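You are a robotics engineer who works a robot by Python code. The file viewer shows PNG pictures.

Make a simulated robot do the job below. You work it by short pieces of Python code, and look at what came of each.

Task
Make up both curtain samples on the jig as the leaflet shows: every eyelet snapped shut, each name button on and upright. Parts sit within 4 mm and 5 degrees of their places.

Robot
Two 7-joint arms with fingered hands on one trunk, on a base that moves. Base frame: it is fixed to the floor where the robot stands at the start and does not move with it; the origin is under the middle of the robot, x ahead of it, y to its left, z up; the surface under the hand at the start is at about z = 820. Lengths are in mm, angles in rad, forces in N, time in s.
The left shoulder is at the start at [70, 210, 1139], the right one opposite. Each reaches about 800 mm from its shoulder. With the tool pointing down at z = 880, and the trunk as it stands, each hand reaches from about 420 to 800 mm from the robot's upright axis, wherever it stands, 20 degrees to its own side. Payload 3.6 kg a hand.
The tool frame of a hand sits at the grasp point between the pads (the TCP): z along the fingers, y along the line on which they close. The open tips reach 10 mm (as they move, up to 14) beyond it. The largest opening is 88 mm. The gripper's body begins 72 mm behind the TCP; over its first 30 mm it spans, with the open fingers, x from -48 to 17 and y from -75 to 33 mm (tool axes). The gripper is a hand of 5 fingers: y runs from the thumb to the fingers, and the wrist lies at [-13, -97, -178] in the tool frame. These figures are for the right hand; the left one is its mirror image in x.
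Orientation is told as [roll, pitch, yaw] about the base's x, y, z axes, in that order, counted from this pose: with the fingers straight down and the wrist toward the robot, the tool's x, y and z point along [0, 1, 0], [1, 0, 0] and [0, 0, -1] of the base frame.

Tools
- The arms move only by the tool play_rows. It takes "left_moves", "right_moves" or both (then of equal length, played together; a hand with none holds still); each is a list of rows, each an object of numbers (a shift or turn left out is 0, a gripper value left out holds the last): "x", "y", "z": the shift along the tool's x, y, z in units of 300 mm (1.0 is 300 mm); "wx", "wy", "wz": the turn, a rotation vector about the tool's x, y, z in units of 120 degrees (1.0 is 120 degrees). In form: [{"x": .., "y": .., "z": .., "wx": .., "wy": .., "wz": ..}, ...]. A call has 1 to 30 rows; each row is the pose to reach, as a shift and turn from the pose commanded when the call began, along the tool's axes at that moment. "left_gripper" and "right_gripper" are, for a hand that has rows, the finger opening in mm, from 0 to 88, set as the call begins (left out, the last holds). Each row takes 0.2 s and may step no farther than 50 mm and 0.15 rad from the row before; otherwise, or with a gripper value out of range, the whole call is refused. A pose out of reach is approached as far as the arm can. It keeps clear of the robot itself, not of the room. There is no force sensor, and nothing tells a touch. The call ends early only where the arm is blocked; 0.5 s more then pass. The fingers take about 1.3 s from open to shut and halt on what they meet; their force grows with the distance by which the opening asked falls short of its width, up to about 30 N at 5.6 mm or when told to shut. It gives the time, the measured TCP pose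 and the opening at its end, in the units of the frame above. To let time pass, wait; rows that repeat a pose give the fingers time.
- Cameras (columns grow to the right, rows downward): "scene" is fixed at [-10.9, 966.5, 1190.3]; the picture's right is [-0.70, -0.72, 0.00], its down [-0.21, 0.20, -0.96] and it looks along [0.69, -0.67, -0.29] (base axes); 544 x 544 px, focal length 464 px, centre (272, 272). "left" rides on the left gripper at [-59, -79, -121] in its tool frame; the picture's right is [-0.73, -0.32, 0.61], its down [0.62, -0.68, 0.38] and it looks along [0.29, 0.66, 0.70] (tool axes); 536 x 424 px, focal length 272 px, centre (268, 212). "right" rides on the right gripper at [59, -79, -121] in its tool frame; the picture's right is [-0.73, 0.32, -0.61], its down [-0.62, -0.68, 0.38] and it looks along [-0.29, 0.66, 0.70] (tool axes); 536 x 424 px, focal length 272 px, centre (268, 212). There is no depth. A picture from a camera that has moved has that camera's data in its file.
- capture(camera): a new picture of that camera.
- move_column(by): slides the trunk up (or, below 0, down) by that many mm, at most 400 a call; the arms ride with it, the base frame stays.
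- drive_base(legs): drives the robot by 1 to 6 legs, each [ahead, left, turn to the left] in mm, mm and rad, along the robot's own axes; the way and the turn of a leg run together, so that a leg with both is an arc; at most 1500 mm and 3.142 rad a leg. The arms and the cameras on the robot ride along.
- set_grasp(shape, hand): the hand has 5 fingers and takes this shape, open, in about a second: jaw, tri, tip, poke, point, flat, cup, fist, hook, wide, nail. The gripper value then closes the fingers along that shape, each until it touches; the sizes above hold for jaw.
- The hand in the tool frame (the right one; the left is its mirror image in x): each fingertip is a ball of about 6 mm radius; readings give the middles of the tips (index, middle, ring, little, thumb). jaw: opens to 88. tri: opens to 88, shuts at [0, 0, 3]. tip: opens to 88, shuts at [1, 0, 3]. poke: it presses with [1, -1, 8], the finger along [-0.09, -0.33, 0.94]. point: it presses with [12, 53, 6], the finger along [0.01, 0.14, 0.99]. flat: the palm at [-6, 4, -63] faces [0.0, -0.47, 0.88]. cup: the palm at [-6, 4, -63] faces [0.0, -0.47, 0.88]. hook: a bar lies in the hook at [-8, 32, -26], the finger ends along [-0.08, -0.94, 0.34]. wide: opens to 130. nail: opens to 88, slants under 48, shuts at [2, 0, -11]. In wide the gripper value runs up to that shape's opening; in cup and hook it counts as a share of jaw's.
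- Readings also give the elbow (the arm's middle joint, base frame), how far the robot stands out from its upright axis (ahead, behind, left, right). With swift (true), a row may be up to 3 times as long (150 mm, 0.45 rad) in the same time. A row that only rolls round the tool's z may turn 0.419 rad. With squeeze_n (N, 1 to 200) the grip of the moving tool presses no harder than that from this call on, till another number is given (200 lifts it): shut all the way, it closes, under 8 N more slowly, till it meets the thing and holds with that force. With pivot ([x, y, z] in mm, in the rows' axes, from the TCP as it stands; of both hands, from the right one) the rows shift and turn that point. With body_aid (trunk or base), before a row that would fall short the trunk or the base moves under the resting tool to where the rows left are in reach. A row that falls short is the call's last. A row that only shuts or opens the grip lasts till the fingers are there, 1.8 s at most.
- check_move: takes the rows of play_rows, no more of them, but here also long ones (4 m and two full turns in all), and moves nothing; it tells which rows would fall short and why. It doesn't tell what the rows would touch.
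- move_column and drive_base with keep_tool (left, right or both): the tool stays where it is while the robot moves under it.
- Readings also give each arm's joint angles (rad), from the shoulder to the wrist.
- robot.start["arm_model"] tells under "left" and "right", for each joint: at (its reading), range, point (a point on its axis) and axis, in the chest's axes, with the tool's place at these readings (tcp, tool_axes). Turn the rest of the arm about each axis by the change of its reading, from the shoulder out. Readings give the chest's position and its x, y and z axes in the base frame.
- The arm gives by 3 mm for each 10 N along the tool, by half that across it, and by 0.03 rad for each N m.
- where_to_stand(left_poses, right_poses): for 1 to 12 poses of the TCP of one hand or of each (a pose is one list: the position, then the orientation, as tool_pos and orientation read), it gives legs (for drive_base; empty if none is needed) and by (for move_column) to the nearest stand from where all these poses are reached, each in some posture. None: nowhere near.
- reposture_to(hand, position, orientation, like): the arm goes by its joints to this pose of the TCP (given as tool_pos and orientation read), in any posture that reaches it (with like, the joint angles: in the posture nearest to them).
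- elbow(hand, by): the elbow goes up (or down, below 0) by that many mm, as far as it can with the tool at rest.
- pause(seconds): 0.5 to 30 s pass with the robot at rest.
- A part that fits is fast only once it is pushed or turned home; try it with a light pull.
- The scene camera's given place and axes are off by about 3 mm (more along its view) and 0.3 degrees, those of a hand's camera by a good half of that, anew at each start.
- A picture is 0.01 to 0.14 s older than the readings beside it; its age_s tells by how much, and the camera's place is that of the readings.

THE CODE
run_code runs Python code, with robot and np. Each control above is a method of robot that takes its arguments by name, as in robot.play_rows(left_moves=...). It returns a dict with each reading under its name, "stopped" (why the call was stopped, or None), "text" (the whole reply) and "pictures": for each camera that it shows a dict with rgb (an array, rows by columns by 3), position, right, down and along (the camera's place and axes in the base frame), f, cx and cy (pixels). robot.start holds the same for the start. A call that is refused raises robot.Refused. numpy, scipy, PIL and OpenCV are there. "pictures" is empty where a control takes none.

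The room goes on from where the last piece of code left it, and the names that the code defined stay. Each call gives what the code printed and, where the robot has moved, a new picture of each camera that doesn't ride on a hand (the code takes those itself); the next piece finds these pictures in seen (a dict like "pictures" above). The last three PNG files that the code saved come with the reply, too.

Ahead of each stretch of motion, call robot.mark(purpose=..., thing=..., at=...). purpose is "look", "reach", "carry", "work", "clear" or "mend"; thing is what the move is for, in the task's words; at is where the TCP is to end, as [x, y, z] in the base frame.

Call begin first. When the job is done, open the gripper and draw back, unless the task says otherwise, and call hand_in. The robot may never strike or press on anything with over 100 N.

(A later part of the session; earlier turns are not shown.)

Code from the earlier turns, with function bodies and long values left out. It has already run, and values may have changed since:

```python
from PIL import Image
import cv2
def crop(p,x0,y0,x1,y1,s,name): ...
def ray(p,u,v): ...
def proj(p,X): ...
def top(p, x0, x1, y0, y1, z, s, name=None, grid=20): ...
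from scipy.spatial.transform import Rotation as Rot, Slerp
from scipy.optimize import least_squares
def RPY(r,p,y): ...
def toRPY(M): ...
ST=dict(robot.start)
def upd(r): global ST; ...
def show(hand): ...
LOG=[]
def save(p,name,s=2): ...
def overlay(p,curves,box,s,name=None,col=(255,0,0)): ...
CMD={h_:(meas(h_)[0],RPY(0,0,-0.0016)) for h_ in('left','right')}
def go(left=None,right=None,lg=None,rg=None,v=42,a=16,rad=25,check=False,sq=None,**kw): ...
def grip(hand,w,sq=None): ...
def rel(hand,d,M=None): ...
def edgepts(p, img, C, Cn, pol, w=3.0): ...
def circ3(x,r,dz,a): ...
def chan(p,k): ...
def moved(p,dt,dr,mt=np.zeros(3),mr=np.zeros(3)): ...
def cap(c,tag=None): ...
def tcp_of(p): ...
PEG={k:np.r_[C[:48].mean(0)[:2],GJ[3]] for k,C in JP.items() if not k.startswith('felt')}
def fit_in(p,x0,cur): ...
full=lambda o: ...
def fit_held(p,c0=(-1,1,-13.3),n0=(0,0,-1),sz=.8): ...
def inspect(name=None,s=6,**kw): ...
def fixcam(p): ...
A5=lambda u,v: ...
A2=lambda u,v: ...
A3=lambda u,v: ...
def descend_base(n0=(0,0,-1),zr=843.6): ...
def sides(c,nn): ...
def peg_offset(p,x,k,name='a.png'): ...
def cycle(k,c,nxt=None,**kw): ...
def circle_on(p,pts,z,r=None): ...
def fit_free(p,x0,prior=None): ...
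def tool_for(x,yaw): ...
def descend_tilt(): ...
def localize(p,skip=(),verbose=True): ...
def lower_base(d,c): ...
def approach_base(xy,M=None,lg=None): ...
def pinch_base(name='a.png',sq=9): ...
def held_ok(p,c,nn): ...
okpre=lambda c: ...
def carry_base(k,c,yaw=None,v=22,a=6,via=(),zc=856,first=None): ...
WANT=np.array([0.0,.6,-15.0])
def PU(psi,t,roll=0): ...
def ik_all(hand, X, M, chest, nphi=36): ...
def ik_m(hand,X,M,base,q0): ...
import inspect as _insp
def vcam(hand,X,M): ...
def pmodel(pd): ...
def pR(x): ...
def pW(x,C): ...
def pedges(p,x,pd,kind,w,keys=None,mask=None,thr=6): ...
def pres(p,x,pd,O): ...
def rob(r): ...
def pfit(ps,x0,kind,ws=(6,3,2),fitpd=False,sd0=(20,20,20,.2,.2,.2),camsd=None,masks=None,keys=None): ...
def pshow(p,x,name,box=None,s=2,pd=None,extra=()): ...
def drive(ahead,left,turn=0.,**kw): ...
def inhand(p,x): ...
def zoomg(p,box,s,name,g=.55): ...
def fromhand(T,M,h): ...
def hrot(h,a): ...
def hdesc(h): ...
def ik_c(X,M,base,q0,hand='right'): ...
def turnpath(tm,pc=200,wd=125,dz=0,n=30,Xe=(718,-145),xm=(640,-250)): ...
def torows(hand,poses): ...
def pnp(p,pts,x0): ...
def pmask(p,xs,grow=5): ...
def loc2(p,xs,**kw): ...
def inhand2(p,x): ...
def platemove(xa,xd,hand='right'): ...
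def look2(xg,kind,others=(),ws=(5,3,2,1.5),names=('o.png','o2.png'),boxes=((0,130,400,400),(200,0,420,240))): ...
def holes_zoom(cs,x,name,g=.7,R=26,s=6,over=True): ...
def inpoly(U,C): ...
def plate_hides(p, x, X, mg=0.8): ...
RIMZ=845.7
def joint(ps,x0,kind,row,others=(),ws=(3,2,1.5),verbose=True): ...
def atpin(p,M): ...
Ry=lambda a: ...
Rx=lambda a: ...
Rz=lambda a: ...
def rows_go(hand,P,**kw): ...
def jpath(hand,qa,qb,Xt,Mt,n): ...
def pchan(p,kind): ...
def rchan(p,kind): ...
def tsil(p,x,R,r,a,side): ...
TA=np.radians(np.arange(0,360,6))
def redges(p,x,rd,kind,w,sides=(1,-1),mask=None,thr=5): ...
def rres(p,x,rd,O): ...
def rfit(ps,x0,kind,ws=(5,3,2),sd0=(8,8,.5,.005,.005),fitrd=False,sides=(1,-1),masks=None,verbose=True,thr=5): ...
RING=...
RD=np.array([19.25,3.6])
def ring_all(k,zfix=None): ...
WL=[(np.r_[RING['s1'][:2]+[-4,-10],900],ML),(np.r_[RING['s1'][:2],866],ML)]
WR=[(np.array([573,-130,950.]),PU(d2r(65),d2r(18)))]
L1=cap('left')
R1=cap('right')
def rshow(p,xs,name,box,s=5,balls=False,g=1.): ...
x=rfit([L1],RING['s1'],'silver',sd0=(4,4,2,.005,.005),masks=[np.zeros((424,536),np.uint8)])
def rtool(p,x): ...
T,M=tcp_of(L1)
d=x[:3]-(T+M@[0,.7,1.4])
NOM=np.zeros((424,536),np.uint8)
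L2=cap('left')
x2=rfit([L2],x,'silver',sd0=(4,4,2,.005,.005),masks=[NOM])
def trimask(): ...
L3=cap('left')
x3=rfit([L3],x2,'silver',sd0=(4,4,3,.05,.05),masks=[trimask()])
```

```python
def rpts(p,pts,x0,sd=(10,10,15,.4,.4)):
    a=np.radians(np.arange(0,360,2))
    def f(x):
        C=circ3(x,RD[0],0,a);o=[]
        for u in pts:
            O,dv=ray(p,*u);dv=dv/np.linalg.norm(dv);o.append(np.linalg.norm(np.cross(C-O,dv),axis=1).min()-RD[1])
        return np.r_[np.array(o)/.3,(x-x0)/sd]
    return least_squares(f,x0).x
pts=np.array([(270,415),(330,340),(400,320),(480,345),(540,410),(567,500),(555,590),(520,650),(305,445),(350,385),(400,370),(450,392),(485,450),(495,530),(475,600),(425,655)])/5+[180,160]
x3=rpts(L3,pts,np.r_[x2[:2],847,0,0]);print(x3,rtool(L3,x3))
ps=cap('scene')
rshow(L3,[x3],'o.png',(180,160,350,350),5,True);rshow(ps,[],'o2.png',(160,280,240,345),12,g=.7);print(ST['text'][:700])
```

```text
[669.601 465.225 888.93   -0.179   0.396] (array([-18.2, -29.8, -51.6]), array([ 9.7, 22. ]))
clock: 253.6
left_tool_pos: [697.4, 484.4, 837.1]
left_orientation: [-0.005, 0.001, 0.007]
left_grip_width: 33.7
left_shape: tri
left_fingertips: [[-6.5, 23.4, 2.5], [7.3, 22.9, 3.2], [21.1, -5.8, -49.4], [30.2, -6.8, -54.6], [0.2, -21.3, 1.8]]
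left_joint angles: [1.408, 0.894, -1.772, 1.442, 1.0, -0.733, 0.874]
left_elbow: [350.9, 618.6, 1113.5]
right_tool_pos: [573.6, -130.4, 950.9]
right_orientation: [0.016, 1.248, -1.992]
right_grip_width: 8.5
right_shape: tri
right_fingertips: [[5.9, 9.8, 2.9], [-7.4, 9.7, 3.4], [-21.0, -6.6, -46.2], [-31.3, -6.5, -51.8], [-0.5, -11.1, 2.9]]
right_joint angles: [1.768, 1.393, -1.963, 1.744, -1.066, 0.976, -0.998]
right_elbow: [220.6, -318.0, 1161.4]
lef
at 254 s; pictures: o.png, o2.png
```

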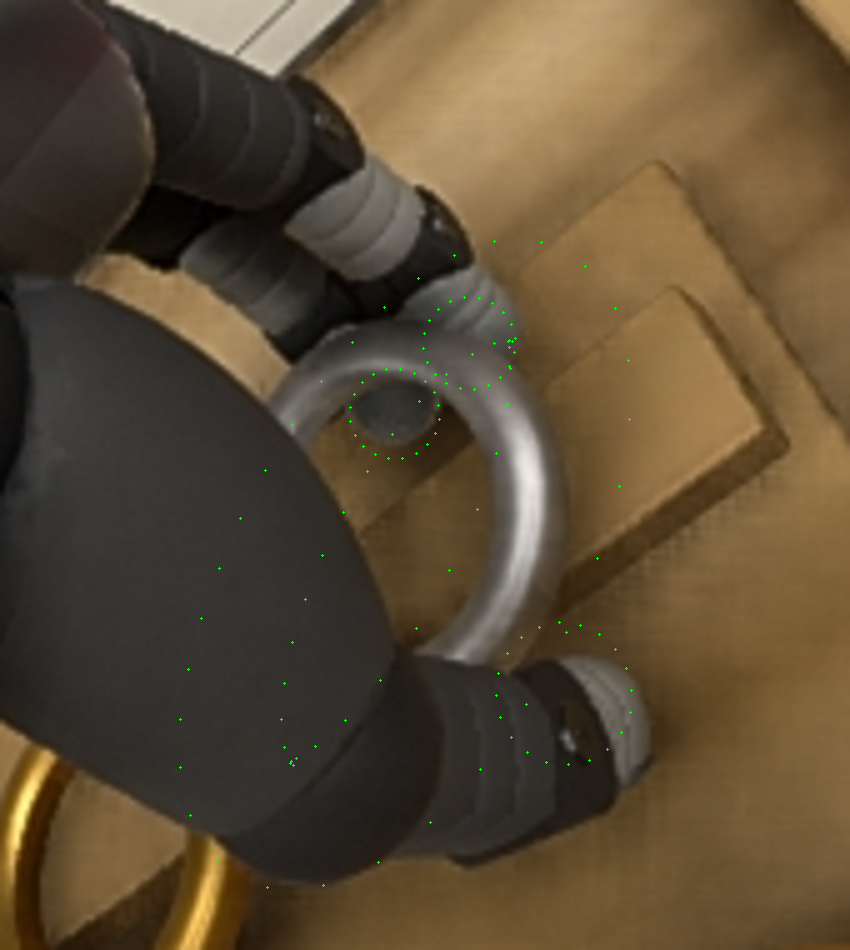

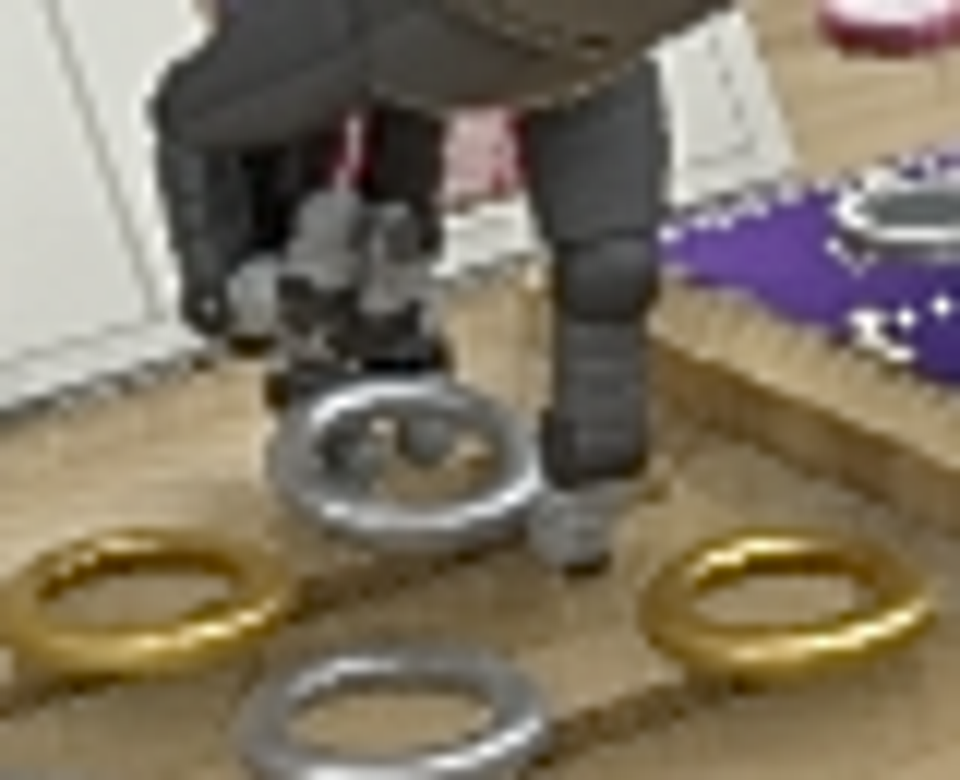

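```python
def rpts(obs,x0,sd=(10,10,15,.4,.4)):
    a=np.radians(np.arange(0,360,1))
    def f(x):
        o=[]
        for p,U,side in obs:
            C,n=tsil(p,x,*RD,a,side);u=proj(p,C);c=proj(p,x[:3]);ang=np.arctan2(*(u-c).T[::-1]);rr=np.linalg.norm(u-c,axis=1);k=np.argsort(ang)
            V=np.array(U)-c;o+=list(np.interp(np.arctan2(V[:,1],V[:,0]),ang[k],rr[k],period=2*np.pi)-np.linalg.norm(V,axis=1))
        return np.r_[np.array(o)/.5,(x-x0)/sd]
    s=least_squares(f,x0,x_scale=[1,1,1,.03,.03]);return s.x
xs=rfit([ps],RING['g1'],'gold',sd0=(8,8,.01,.001,.001),ws=(4,2));xs2=rfit([ps],RING['g2'],'gold',sd0=(8,8,.01,.001,.001),ws=(4,2))
off=((xs-RING['g1'])+(xs2-RING['g2']))[:3]/2;print(off);psc=moved(ps,-off,np.zeros(3))
so=np.array([(268,460),(300,405),(400,372),(480,390),(540,450),(500,520),(420,548),(310,520)])/12+[160,280]
x3=rpts([(L3,pts[:8],1),(L3,pts[8:],-1),(psc,so,1)],np.r_[x2[:2],843,0,-.2]);print(x3,rtool(L3,x3))
rshow(L3,[x3],'o.png',(180,160,350,350),5,True);rshow(psc,[x3],'o2.png',(160,280,240,345),12,g=.7);
```

```text
gold [624.427 473.514 835.299   0.     -0.   ] rd  sd [0.489 0.407 0.01  0.001 0.001] [(101, 0.35)]
gold [694.57  544.556 835.3     0.     -0.   ] rd  sd [0.49  0.369 0.01  0.001 0.001] [(105, 0.33)]
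[-0.198 -4.715  0.   ]
[706.026 492.707 840.406  -0.087  -0.234] (array([ 9.2,  6.8, -3.1]), array([  4.8, -13.3]))
at 254 s; pictures: o.png, o2.png
```

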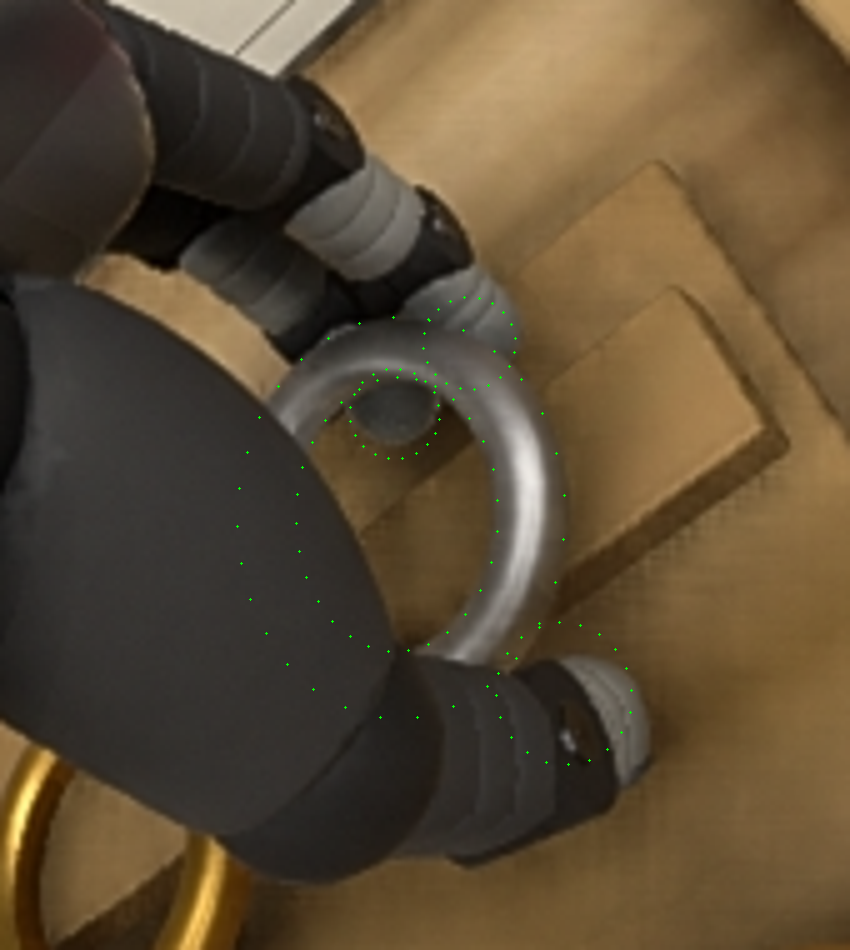

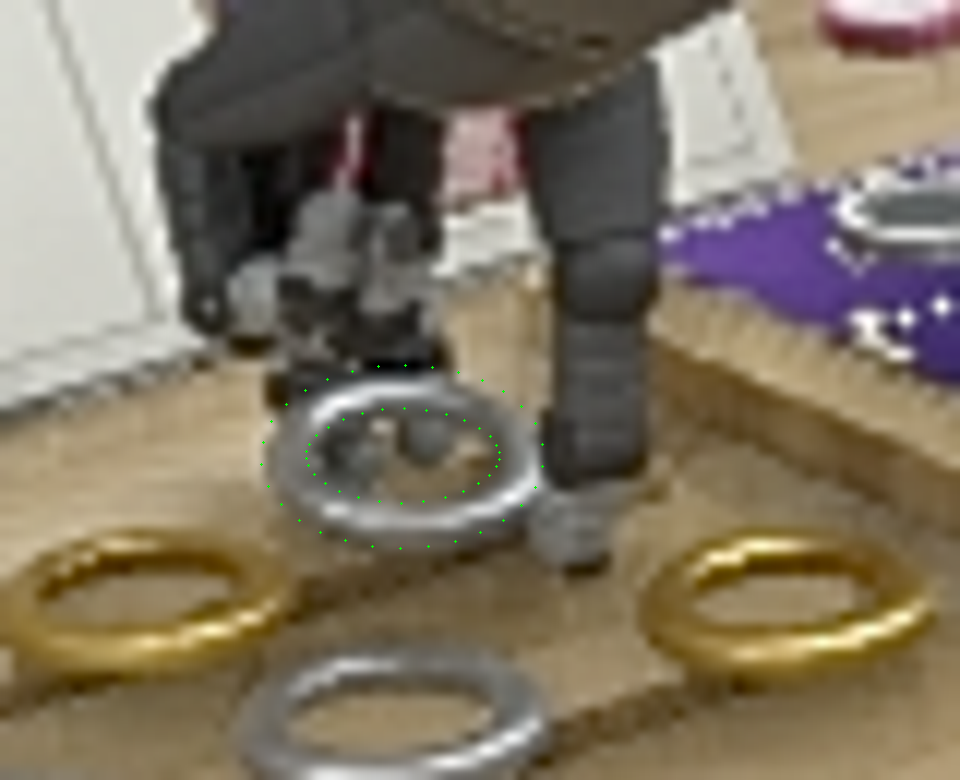

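```python
idx=[i for i,p in enumerate(LOG) if p['cam']=='left']
for i in idx:
    if 30<i<100:
        T,M=LOG[i]['TM'];print(i,LOG[i]['tag'],np.round(T),round(toRPY(M)[2],2),end=' | ')
print()
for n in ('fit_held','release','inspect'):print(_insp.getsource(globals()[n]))
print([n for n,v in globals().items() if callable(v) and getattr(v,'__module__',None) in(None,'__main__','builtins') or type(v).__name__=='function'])
```

```text
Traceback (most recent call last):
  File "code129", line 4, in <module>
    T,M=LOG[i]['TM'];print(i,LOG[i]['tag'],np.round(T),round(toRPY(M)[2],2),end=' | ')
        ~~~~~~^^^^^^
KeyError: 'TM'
at 254 s; pictures: none, as the robot has not moved
```

```python
for i in idx:
    if 20<i<102:
        T,M=tcp_of(LOG[i]);print(i,np.round(T).astype(int),round(toRPY(M)[2],2),end=' | ')
print()
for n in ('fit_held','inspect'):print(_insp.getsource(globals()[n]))
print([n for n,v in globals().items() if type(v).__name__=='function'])
```

```text
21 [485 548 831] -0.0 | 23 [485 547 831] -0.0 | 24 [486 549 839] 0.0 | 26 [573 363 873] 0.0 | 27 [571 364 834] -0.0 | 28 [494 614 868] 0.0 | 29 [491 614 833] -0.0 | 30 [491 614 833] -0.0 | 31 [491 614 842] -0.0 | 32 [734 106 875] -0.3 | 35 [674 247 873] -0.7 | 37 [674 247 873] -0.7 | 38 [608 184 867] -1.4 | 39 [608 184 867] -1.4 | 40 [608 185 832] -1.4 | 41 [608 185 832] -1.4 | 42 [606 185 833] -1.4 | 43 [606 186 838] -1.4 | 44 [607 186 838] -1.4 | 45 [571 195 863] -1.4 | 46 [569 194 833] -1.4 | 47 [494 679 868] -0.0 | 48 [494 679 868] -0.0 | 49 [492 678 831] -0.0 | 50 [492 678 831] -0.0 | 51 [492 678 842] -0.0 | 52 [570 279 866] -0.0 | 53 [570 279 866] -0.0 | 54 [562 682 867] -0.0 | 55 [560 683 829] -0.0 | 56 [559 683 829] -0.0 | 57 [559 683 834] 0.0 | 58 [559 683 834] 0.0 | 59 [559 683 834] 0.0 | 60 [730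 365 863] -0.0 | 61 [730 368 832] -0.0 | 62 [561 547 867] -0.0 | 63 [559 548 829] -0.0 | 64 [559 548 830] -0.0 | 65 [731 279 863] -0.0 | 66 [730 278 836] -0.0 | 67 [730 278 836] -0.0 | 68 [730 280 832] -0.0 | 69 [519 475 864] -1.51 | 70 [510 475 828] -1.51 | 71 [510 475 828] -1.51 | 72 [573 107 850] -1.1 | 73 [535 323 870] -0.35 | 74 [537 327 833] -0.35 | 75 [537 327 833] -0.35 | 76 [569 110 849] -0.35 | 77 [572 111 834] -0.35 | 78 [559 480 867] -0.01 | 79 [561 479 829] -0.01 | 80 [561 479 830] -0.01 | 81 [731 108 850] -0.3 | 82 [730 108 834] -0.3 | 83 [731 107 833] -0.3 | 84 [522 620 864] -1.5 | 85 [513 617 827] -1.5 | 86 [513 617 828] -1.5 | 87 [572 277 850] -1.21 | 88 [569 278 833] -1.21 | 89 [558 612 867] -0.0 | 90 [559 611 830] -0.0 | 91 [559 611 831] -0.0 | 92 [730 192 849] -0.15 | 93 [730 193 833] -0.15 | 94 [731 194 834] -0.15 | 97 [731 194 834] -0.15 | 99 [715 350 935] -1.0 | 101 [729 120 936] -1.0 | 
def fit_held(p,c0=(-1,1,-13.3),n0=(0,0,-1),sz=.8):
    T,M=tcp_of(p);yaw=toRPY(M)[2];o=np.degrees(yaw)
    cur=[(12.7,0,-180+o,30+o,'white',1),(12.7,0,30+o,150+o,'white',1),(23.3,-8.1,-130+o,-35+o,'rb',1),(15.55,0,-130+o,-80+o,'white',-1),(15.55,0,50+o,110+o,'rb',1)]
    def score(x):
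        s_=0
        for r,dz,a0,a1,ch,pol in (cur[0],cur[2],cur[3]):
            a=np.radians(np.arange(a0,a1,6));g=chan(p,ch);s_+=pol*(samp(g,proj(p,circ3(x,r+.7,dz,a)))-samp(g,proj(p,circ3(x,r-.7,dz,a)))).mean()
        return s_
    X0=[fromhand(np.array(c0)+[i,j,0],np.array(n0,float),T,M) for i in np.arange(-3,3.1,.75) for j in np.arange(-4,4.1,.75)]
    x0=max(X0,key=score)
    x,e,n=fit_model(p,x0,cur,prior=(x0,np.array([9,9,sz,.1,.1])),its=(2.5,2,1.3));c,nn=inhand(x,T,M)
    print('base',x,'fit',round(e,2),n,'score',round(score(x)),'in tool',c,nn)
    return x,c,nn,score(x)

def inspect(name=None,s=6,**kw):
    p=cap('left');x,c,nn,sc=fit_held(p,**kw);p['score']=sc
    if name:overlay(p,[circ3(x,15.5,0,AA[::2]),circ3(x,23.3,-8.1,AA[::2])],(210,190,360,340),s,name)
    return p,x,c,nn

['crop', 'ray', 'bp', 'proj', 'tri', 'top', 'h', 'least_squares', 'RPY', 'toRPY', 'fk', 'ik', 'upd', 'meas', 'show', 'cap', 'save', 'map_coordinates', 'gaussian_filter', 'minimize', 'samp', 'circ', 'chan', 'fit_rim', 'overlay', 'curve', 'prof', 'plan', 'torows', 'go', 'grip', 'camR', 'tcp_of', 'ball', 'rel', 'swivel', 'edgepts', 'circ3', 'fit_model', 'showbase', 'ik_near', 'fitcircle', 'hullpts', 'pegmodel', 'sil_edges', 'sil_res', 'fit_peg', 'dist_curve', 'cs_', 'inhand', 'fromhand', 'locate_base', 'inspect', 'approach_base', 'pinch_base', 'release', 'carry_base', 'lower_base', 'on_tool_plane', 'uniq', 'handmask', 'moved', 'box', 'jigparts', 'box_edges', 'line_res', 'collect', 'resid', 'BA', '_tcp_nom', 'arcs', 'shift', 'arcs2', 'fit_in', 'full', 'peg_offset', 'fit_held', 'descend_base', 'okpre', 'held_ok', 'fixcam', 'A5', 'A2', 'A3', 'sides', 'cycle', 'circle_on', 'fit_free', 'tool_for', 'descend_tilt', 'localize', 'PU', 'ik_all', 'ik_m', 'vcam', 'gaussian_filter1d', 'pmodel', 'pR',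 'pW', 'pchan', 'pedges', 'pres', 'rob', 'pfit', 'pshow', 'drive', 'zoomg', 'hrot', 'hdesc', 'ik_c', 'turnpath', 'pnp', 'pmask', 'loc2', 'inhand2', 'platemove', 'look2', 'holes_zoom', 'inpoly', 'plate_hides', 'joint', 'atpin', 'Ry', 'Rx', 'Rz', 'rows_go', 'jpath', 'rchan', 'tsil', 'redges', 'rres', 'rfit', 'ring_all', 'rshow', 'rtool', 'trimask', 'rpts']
at 254 s; pictures: none, as the robot has not moved
```

```python
ims=[]
for i in (90,91,92,80,81,87):
    p=LOG[i];a=(255*(p['rgb']/255.)**.7).astype(np.uint8)[185:345,205:335];ims.append(cv2.resize(a,None,fx=3.4,fy=3.4,interpolation=cv2.INTER_CUBIC))
Image.fromarray(np.vstack([np.hstack(ims[:3]),np.hstack(ims[3:])])).save('c.png')
print(robot.start['text'][:1500])
```

```text
clock: 0.0
left_tool_pos: [335.5, 460.1, 1025.6]
left_orientation: [-0.001, 0.0, -0.001]
left_grip_width: 88.0
left_shape: jaw
left_fingertips: [[-4.4, 48.7, 1.5], [8.6, 50.4, 2.8], [22.8, 50.1, -0.3], [35.2, 48.2, -15.8], [-0.7, -51.0, 0.9]]
left_joint angles: [-0.967, 1.094, 1.424, 2.232, 1.471, -1.414, 0.19]
left_elbow: [-22.6, 493.1, 1072.4]
right_tool_pos: [530.6, 90.0, 1089.2]
right_orientation: [0.0, -0.001, -0.001]
right_grip_width: 87.4
right_shape: jaw
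right_fingertips: [[4.3, 49.1, 2.3], [-9.2, 51.1, 3.1], [-22.8, 49.7, 0.3], [-36.9, 47.9, -15.2], [-0.1, -50.2, 1.1]]
right_joint angles: [2.023, 0.08, -1.703, 1.496, 1.386, -1.41, 1.443]
right_elbow: [348.1, -208.1, 1272.8]
trunk travel left (down, up): [-675.0, 265.0]
robot x, y, heading: [2.9, 3.4, -0.001]
stands out: [595.0, 267.0, 557.0, 272.0]
chest position: [0.9, 2.3, 1139.3]
chest axes: [[1.0, 0.0, -0.0019], [0.0, 1.0, -0.0019], [0.0019, 0.0019, 1.0]]
at 254 s; pictures: c.png
```

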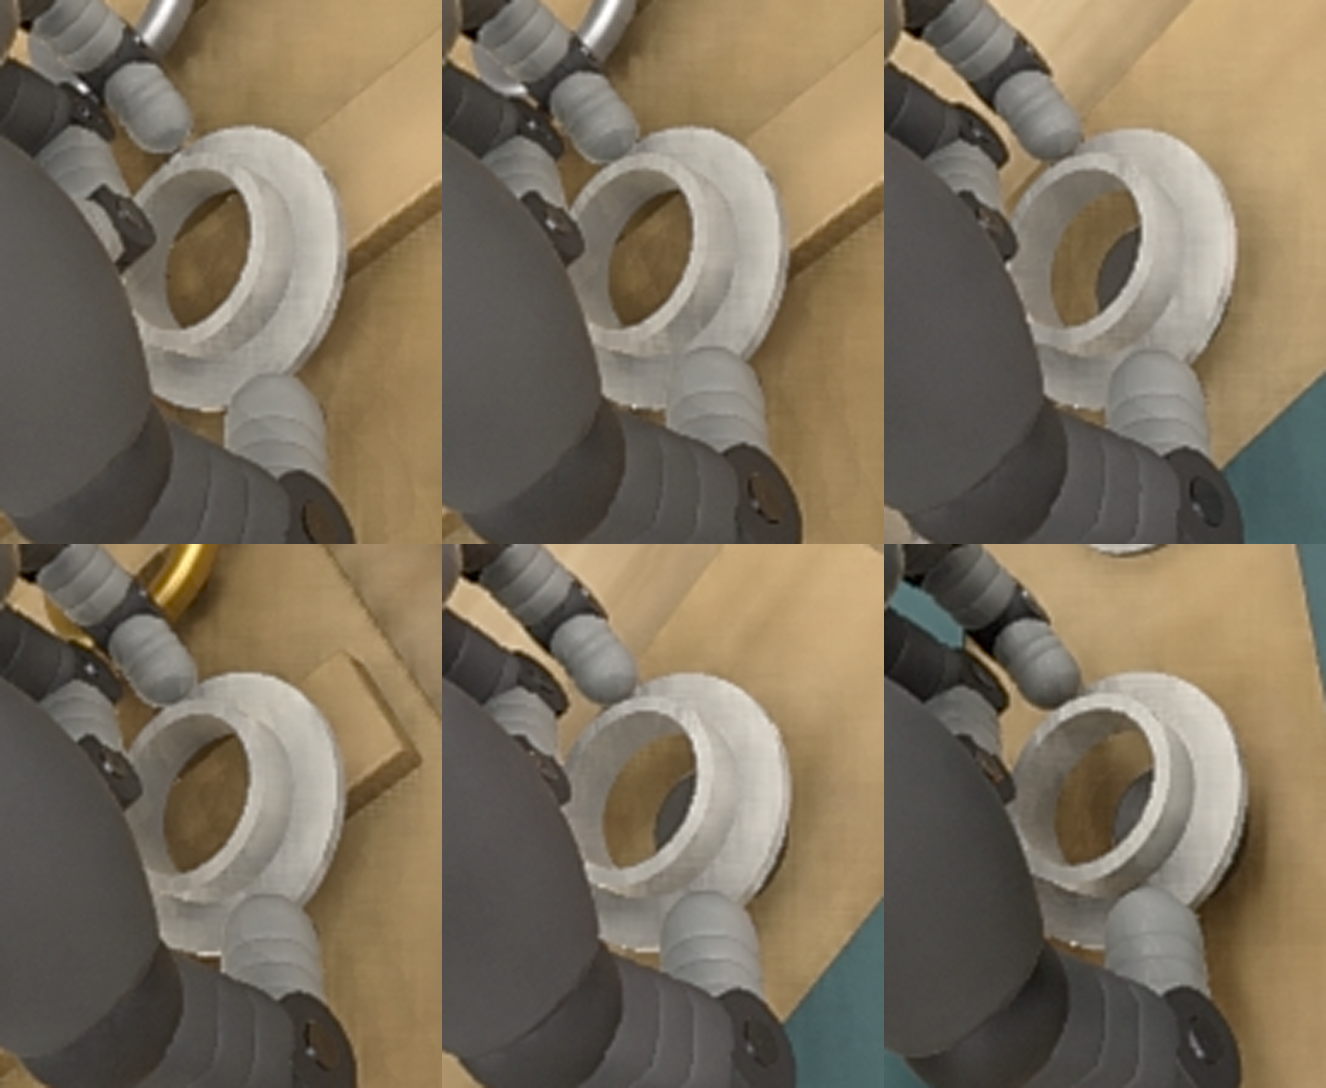

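```python
top(L1,660,740,440,530,831.7,9,'c.png',10);top(L3,660,740,440,530,831.7,9,'c2.png',10);print(WANT)
```

```text
[  0.    0.6 -15. ]
at 254 s; pictures: c.png, c2.png
```

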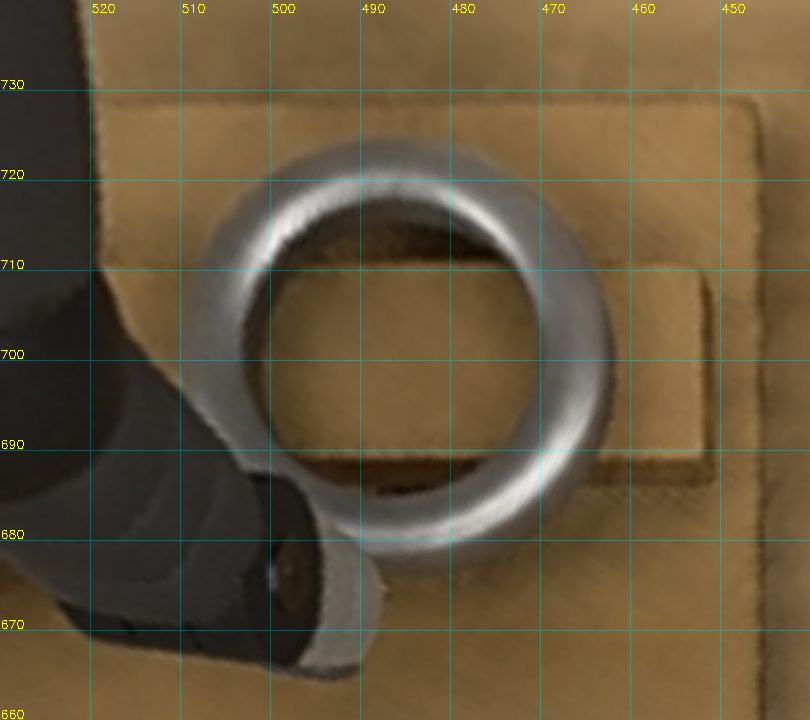

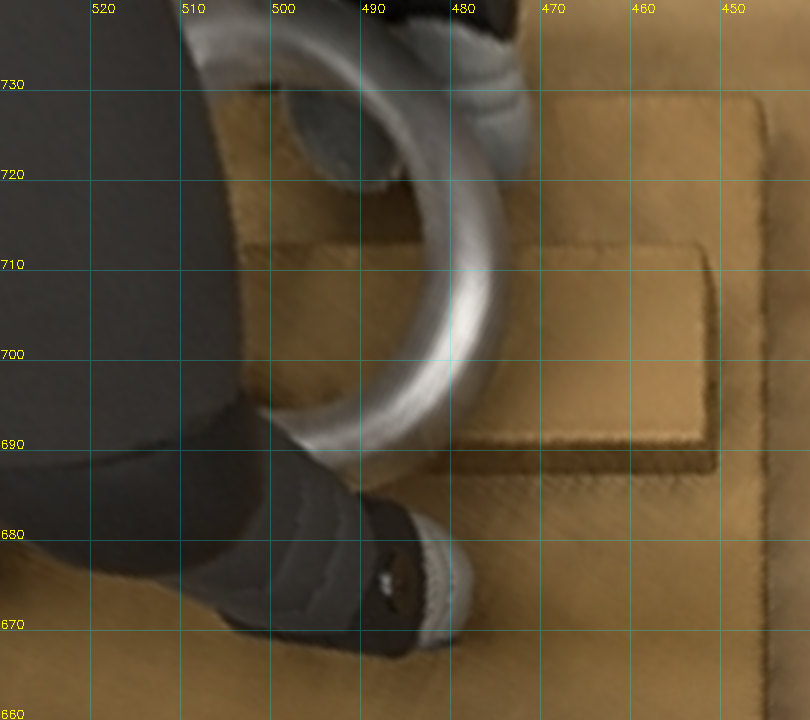

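```python
robot.mark(purpose='mend',thing='silver eyelet ring',at=[703,490,866])
X,M=CMD['left']
r=rows_go('left',[(X+d,M) for d in np.array([[-1,0,0],[-1,0,0],[-1,1,0],[0,3,6],[2,6,18],[3,7,27],[3,7,30.]])],left_gripper=58)
upd(robot.set_grasp(shape='nail',hand='left'));print(ST['left_fingertips'])
L4=cap('left')
x4=rfit([L4],[704,492,835.3,0,0],'silver',ws=(12,8,5,3,2),sd0=(8,8,1,.005,.005),masks=[NOM]);print(rtool(L4,x4))
rshow(L4,[x4],'o.png',(150,130,400,400),4);
```

```text
left at [701.3 490.8 866. ] err [-1.  -1.6 -0.9] [-0.005  0.001  0.007] w 55.5 [[-7.4, 34.4, 3.3], [7.7, 35.2, 3.0], [21.2, -6.4, -45.5], [30.3, -7.4, -52.2], [0.0, -35.5, 2.1]] t 255.7
[[-0.4, 48.5, 2.2], [6.6, -2.2, -36.9], [21.2, -6.4, -45.5], [30.3, -7.4, -52.2], [-0.5, -50.1, 1.6]]
silver [705.577 493.215 835.844  -0.001   0.002] rd  sd [0.255 0.205 0.475 0.005 0.005] [(118, 0.32)]
(array([ 4.2,  3.4, 31.4]), array([-0.1,  0.1]))
at 257 s; pictures: scene, o.png
```

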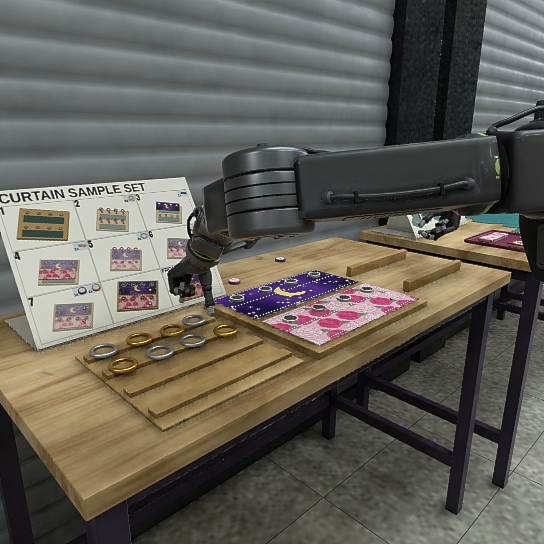

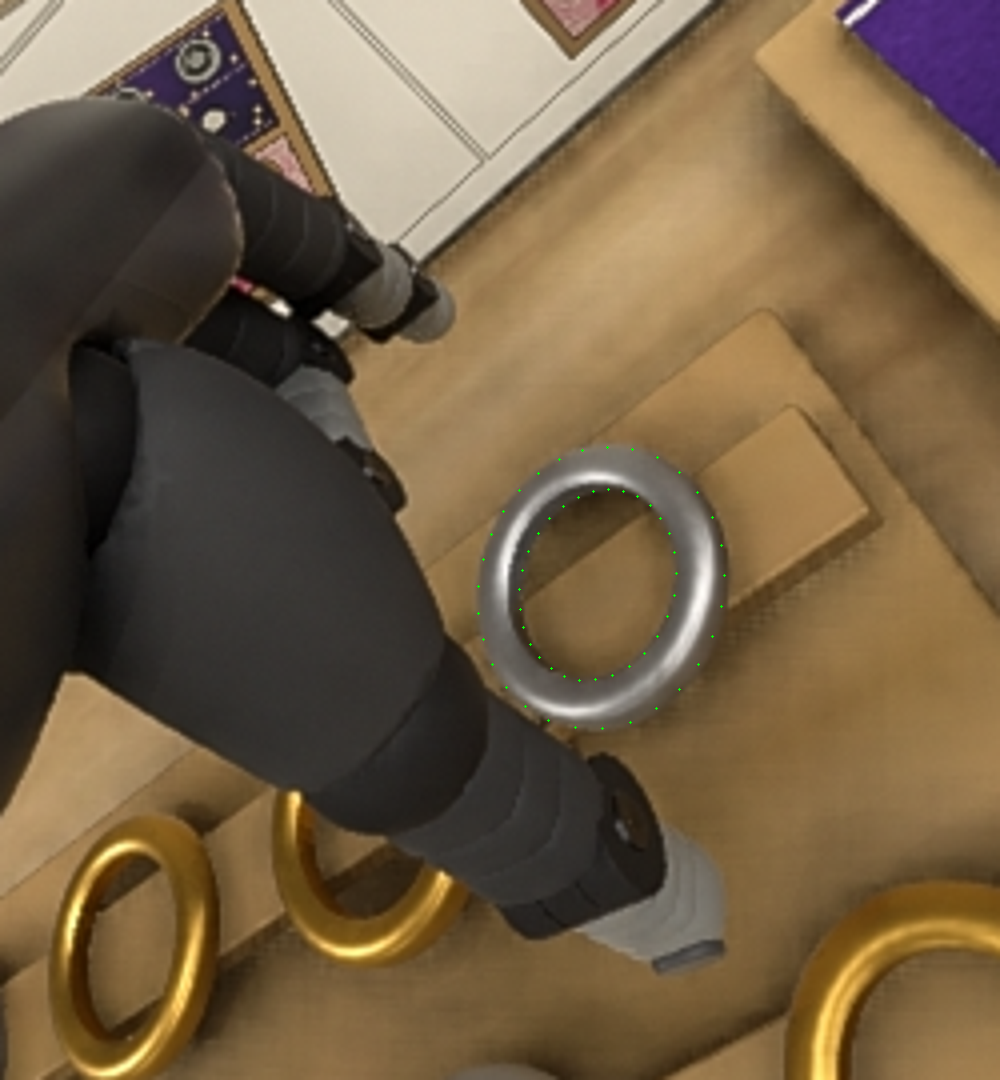

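```python
RW=np.array([0,.3,-6.2])
T,M=tcp_of(L4);d=x4[:3]-(T+M@RW);print(d)
robot.mark(purpose='reach',thing='silver eyelet ring',at=list(CMD['left'][0]+d))
X,M=CMD['left']
P=[(X+d*[a,a,b],M) for a,b in((.3,.05),(.7,.15),(1,.32),(1,.52),(1,.72),(1,.88),(1,1.))]
r=rows_go('left',P,left_gripper=49)
def nailmask():
    m=np.zeros((424,536),np.uint8)
    poly=np.array([(0,190),(150,145),(200,145),(235,175),(262,208),(266,228),(256,236),(243,234),(256,252),(254,268),(258,290),(270,294),(285,284),(302,292),(312,335),(310,372),(270,375),(170,320),(110,424),(0,424)])
    cv2.fillPoly(m,[poly],1);return m
NM=nailmask()
def rshow(p,xs,name,box,s=5,balls=False,g=1.):
    Cs=[tsil(p,x,*RD,TA[::2],sd)[0] for x in xs for sd in(1,-1)];q=dict(p);q['rgb']=(255*(p['rgb']/255.)**g).astype(np.uint8)
    return overlay(q,Cs,box,s,name,(0,255,0))
L5=cap('left');x5=rfit([L5],x4,'silver',sd0=(4,4,2,.02,.02),masks=[NM]);print(rtool(L5,x5))
rshow(L5,[x5],'o.png',(190,170,350,350),5);
```

```text
[  3.058   4.107 -37.597]
left at [704.3 493.9 829.9] err [-1.1 -2.6  0.6] [-0.005  0.001  0.007] w 49.4 [[0.9, 30.3, -9.6], [7.2, -3.4, -39.0], [21.2, -6.4, -45.5], [30.6, -7.4, -50.9], [-0.3, -31.0, -9.7]] t 259.0
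silver [705.645 495.203 836.083  -0.001   0.018] rd  sd [0.478 0.303 0.722 0.014 0.01 ] [(70, 0.39)]
(array([-0.4,  0.8, -5.8]), array([-0.1,  1. ]))
at 259 s; pictures: scene, o.png
```

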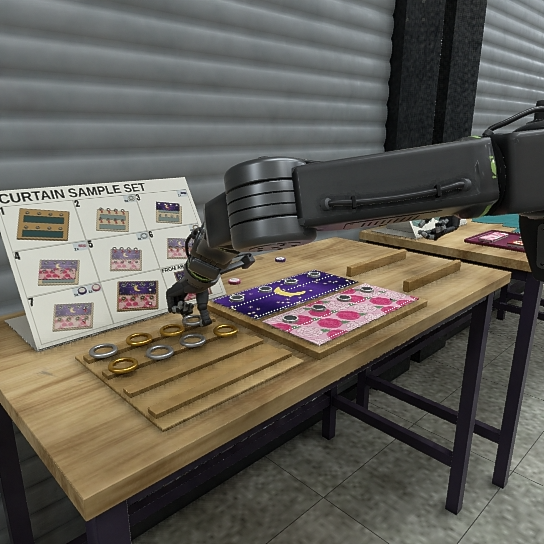

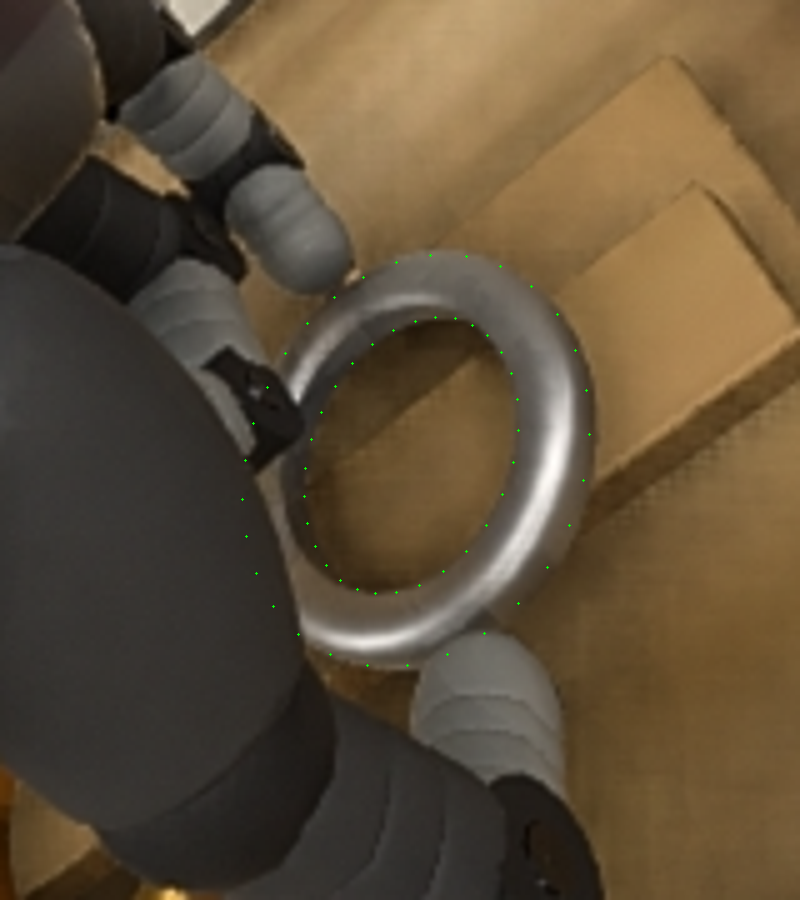

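```python
r=grip('left',37,7)
L6=cap('left');x6=rfit([L6],x5,'silver',sd0=(4,4,3,.06,.06),masks=[NM]);print(rtool(L6,x6))
rshow(L6,[x6],'o.png',(190,170,350,350),5);
ps=cap('scene');rshow(ps,[],'o2.png',(160,280,240,345),12,g=.7);
```

```text
left w 41.3 [[-1.8, 26.4, -11.0], [6.9, -3.0, -45.7], [20.8, -5.4, -51.6], [29.5, -6.5, -55.7], [0.5, -25.7, -10.6]] [704.3, 493.8, 830.0] t 260.3
silver [705.809 495.119 836.92    0.001   0.025] rd  sd [0.525 0.331 0.798 0.017 0.011] [(64, 0.3)]
(array([-0.4,  0.9, -6.5]), array([-0.3,  1.5]))
at 260 s; pictures: scene, o.png, o2.png
```

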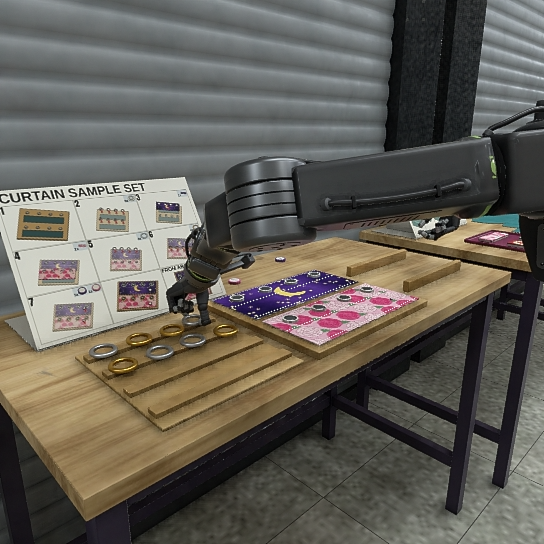

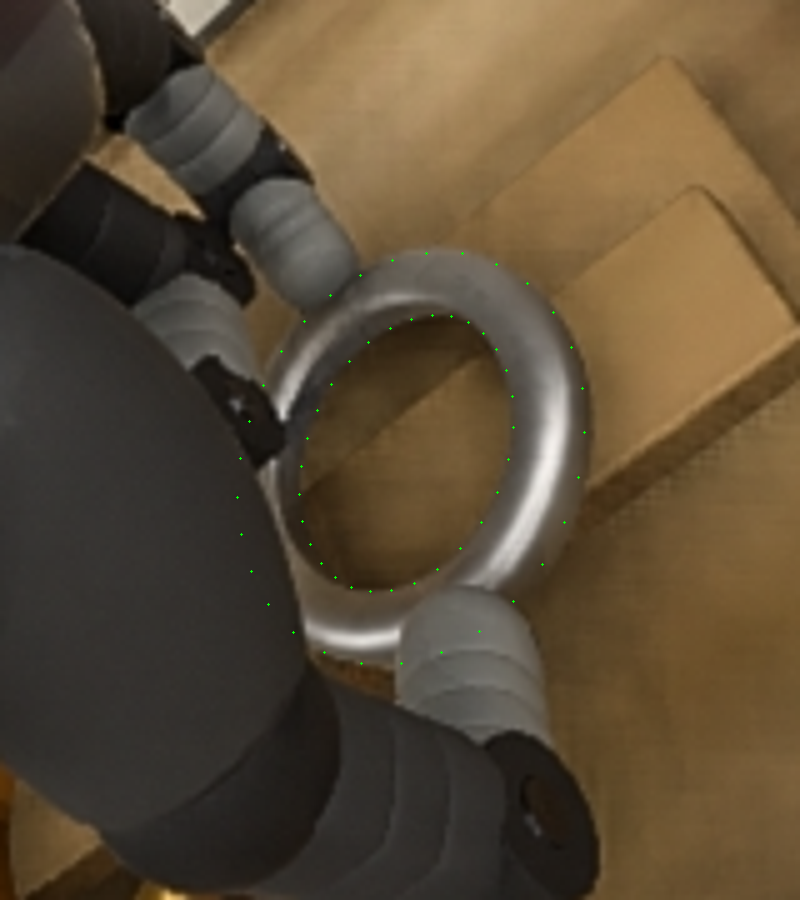

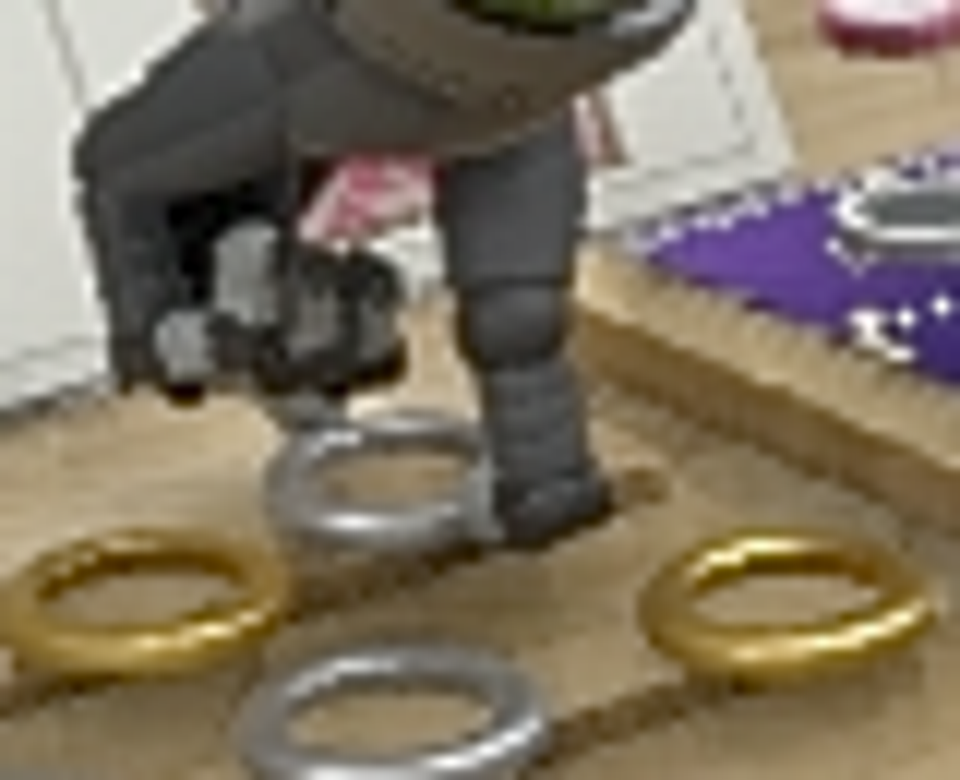

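```python
def carry_ring(k,c,yaw,zc=852,zh=846.5,v=24,a=7,off=np.zeros(3),what='silver eyelet ring'):
    X,M=CMD['left'];M2=RPY(0,0,yaw);tg=np.r_[PEG[k][:2]-(M2@c)[:2],zh]+off
    robot.mark(purpose='carry',thing=what,at=[tg[0],tg[1],837])
    return go(left=[(np.r_[X[:2],zc],M),(np.r_[tg[:2],zc],M2),(tg,M2)],v=v,a=a,rad=9)
c6=rtool(L6,x6)[0]
r=carry_ring('B1',c6,0.,off=np.array([.5,1.5,0]));print(ST['left_fingertips'])
L7=cap('left');T,M=tcp_of(L7)
save(L7,'l.png');crop(L7,190,170,350,350,5,'c.png')
```

```text
left n 10 at [730.3 363.1 848. ] err [ 0.7 -2.1  1.5] [-0.003  0.001  0.007] w 40.7 t 262.8
[[-1.8, 26.4, -11.0], [6.5, -2.6, -48.7], [20.5, -5.3, -54.5], [30.8, -5.8, -57.9], [0.5, -25.7, -10.6]]
at 263 s; pictures: scene, l.png, c.png
```

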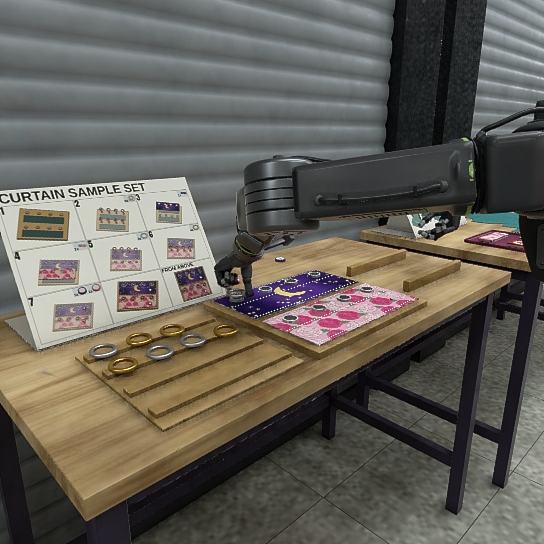

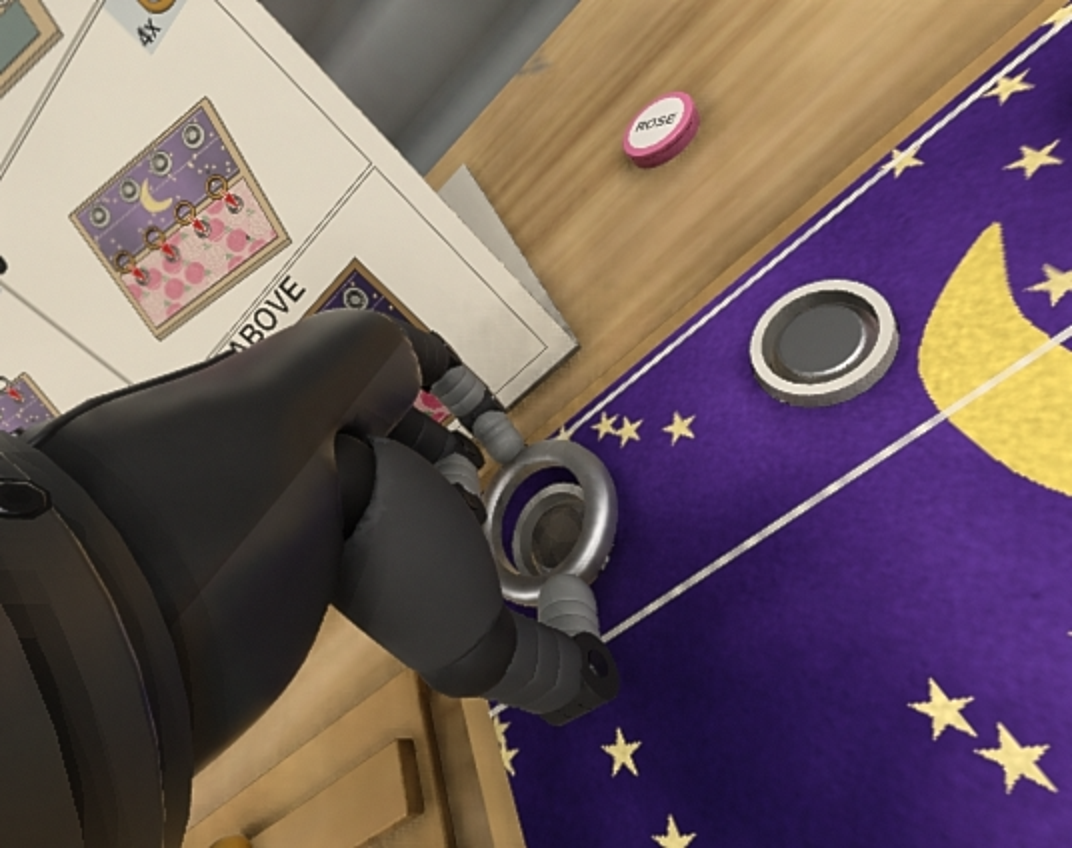

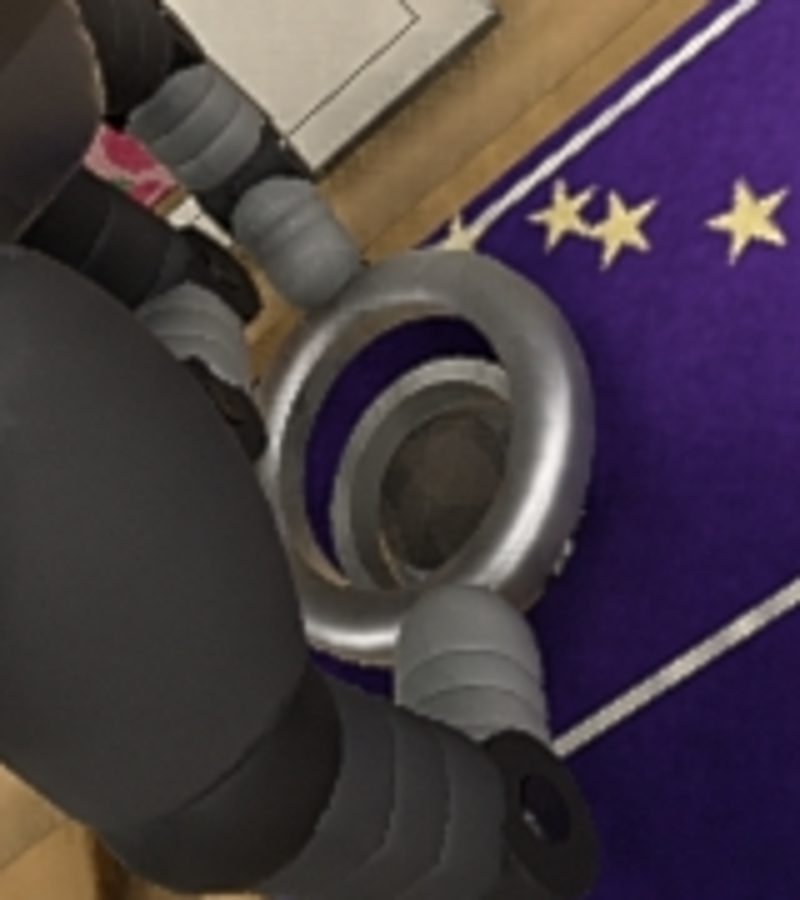

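```python
RINGED={}
def ring_hides(p,x,C,mg=1.):
    core=circ3(x,RD[0],0,TA);d=C-p['position'];L=np.linalg.norm(d,axis=1);d=d/L[:,None]
    W=core-p['position'];t=d@W.T;dist=np.sqrt(np.maximum((W*W).sum(1)[None]-t*t,0))
    return ((dist<RD[1]+mg)&(t<L[:,None]+mg)).any(1)
def locbar(p,rings=(),mask=None,ws=(3,2,1.5),verbose=True):
    v=np.zeros(6);a=np.radians(np.arange(0,360,6));chan(p,'white');m=NM if mask is None else mask;H,W=m.shape
    for w in ws:
        q=moved(p,v[:3],v[3:]);Bs=[]
        for k in PEG:
            c=np.r_[PEG[k][:2],RIMZ,0,0]
            for r,pol in((12.65,1),(15.5,-1)):
                C=circ3(c,r,0,a)
                if ((C-q['position'])@q['along']).min()<40:continue
                u=proj(q,C);ok=(u[:,0]>4)&(u[:,0]<W-4)&(u[:,1]>4)&(u[:,1]<H-4)
                if ok.sum()<4:continue
                ok[ok]=m[u[ok,1].astype(int),u[ok,0].astype(int)]==0
                for x in list(rings)+list(RINGED.values()):ok&=~ring_hides(q,x,C)
                if r>15 and k[0]=='F':ok&=((C-c[:3])[:,:2]@(c[:3]-q['position'])[:2])<0
                e,nn,st=edgepts(q,chan(p,'white'),C,circ3(c,r+.5,0,a),pol,w);ok&=st>8
                if ok.sum()>3:Bs.append((k,r,C[ok],e[ok],nn[ok]))
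        def f(v):
            q=moved(p,v[:3],v[3:]);return np.concatenate([rob(((proj(q,C)-e)*nn).sum(1)/1.) for k,r,C,e,nn in Bs]+[v/np.r_[.8,.8,.7,.002,.002,.002]])
        s=least_squares(f,v,x_scale='jac');v=s.x
    q=moved(p,v[:3],v[3:]);T,M=tcp_of(p);Rr=Rot.from_rotvec(v[3:]).as_matrix();q['TM']=(q['position']+Rr@(T-p['position']),Rr@M)
    if verbose:print('loc',np.round(v,3),'TCP',np.round(q['TM'][0],1),[(k,int(r),len(C),round(float(np.median(((proj(q,C)-e)*nn).sum(1))),1)) for k,r,C,e,nn in Bs])
    return q
def rfromtool(p,c,tilt=(0,0)):
    T,M=tcp_of(p);return np.r_[T+M@c,tilt]
def held(p,k,c,kind,name='o.png',sd=(1.5,1.5,.8,.05,.05)):
    x0=rfromtool(p,c);q=locbar(p,[x0]);x0=rfromtool(q,c)
    x=rfit([q],x0,kind,ws=(3,2,1.5),sd0=sd,masks=[NM],thr=8);print('in tool',rtool(q,x),'offset from barrel',np.round(x[:2]-PEG[k][:2],2),'z %.1f'%x[2])
    if name:
        Cs=[tsil(q,x,*RD,TA[::2],s_)[0] for s_ in(1,-1)]+[circ3(np.r_[PEG[k][:2],RIMZ,0,0],r_,0,TA[::3]) for r_ in(12.65,)]
        qq=dict(q);qq['rgb']=(255*(q['rgb']/255.)**.75).astype(np.uint8);overlay(qq,Cs,(215,190,335,330),7,name,(0,255,0))
    return q,x
q7,x7=held(L7,'B1',c6,'silverP')
```

```text
loc [ 0.917 -0.921 -0.453 -0.     0.     0.   ] TCP [730.6 361.5 847.8] [('B1', 12, 31, -0.0), ('B1', 15, 22, 0.0), ('B2', 12, 60, -0.3), ('B2', 15, 60, -0.1)]
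silverP [730.503 360.54  854.341   0.029  -0.01 ] rd  sd [0.549 0.289 0.728 0.025 0.018] [(34, 0.28)]
in tool (array([-1. , -0.1, -6.5]), array([-1.8, -0.5])) offset from barrel [ 0.51 -2.74] z 854.3
at 263 s; pictures: o.png
```

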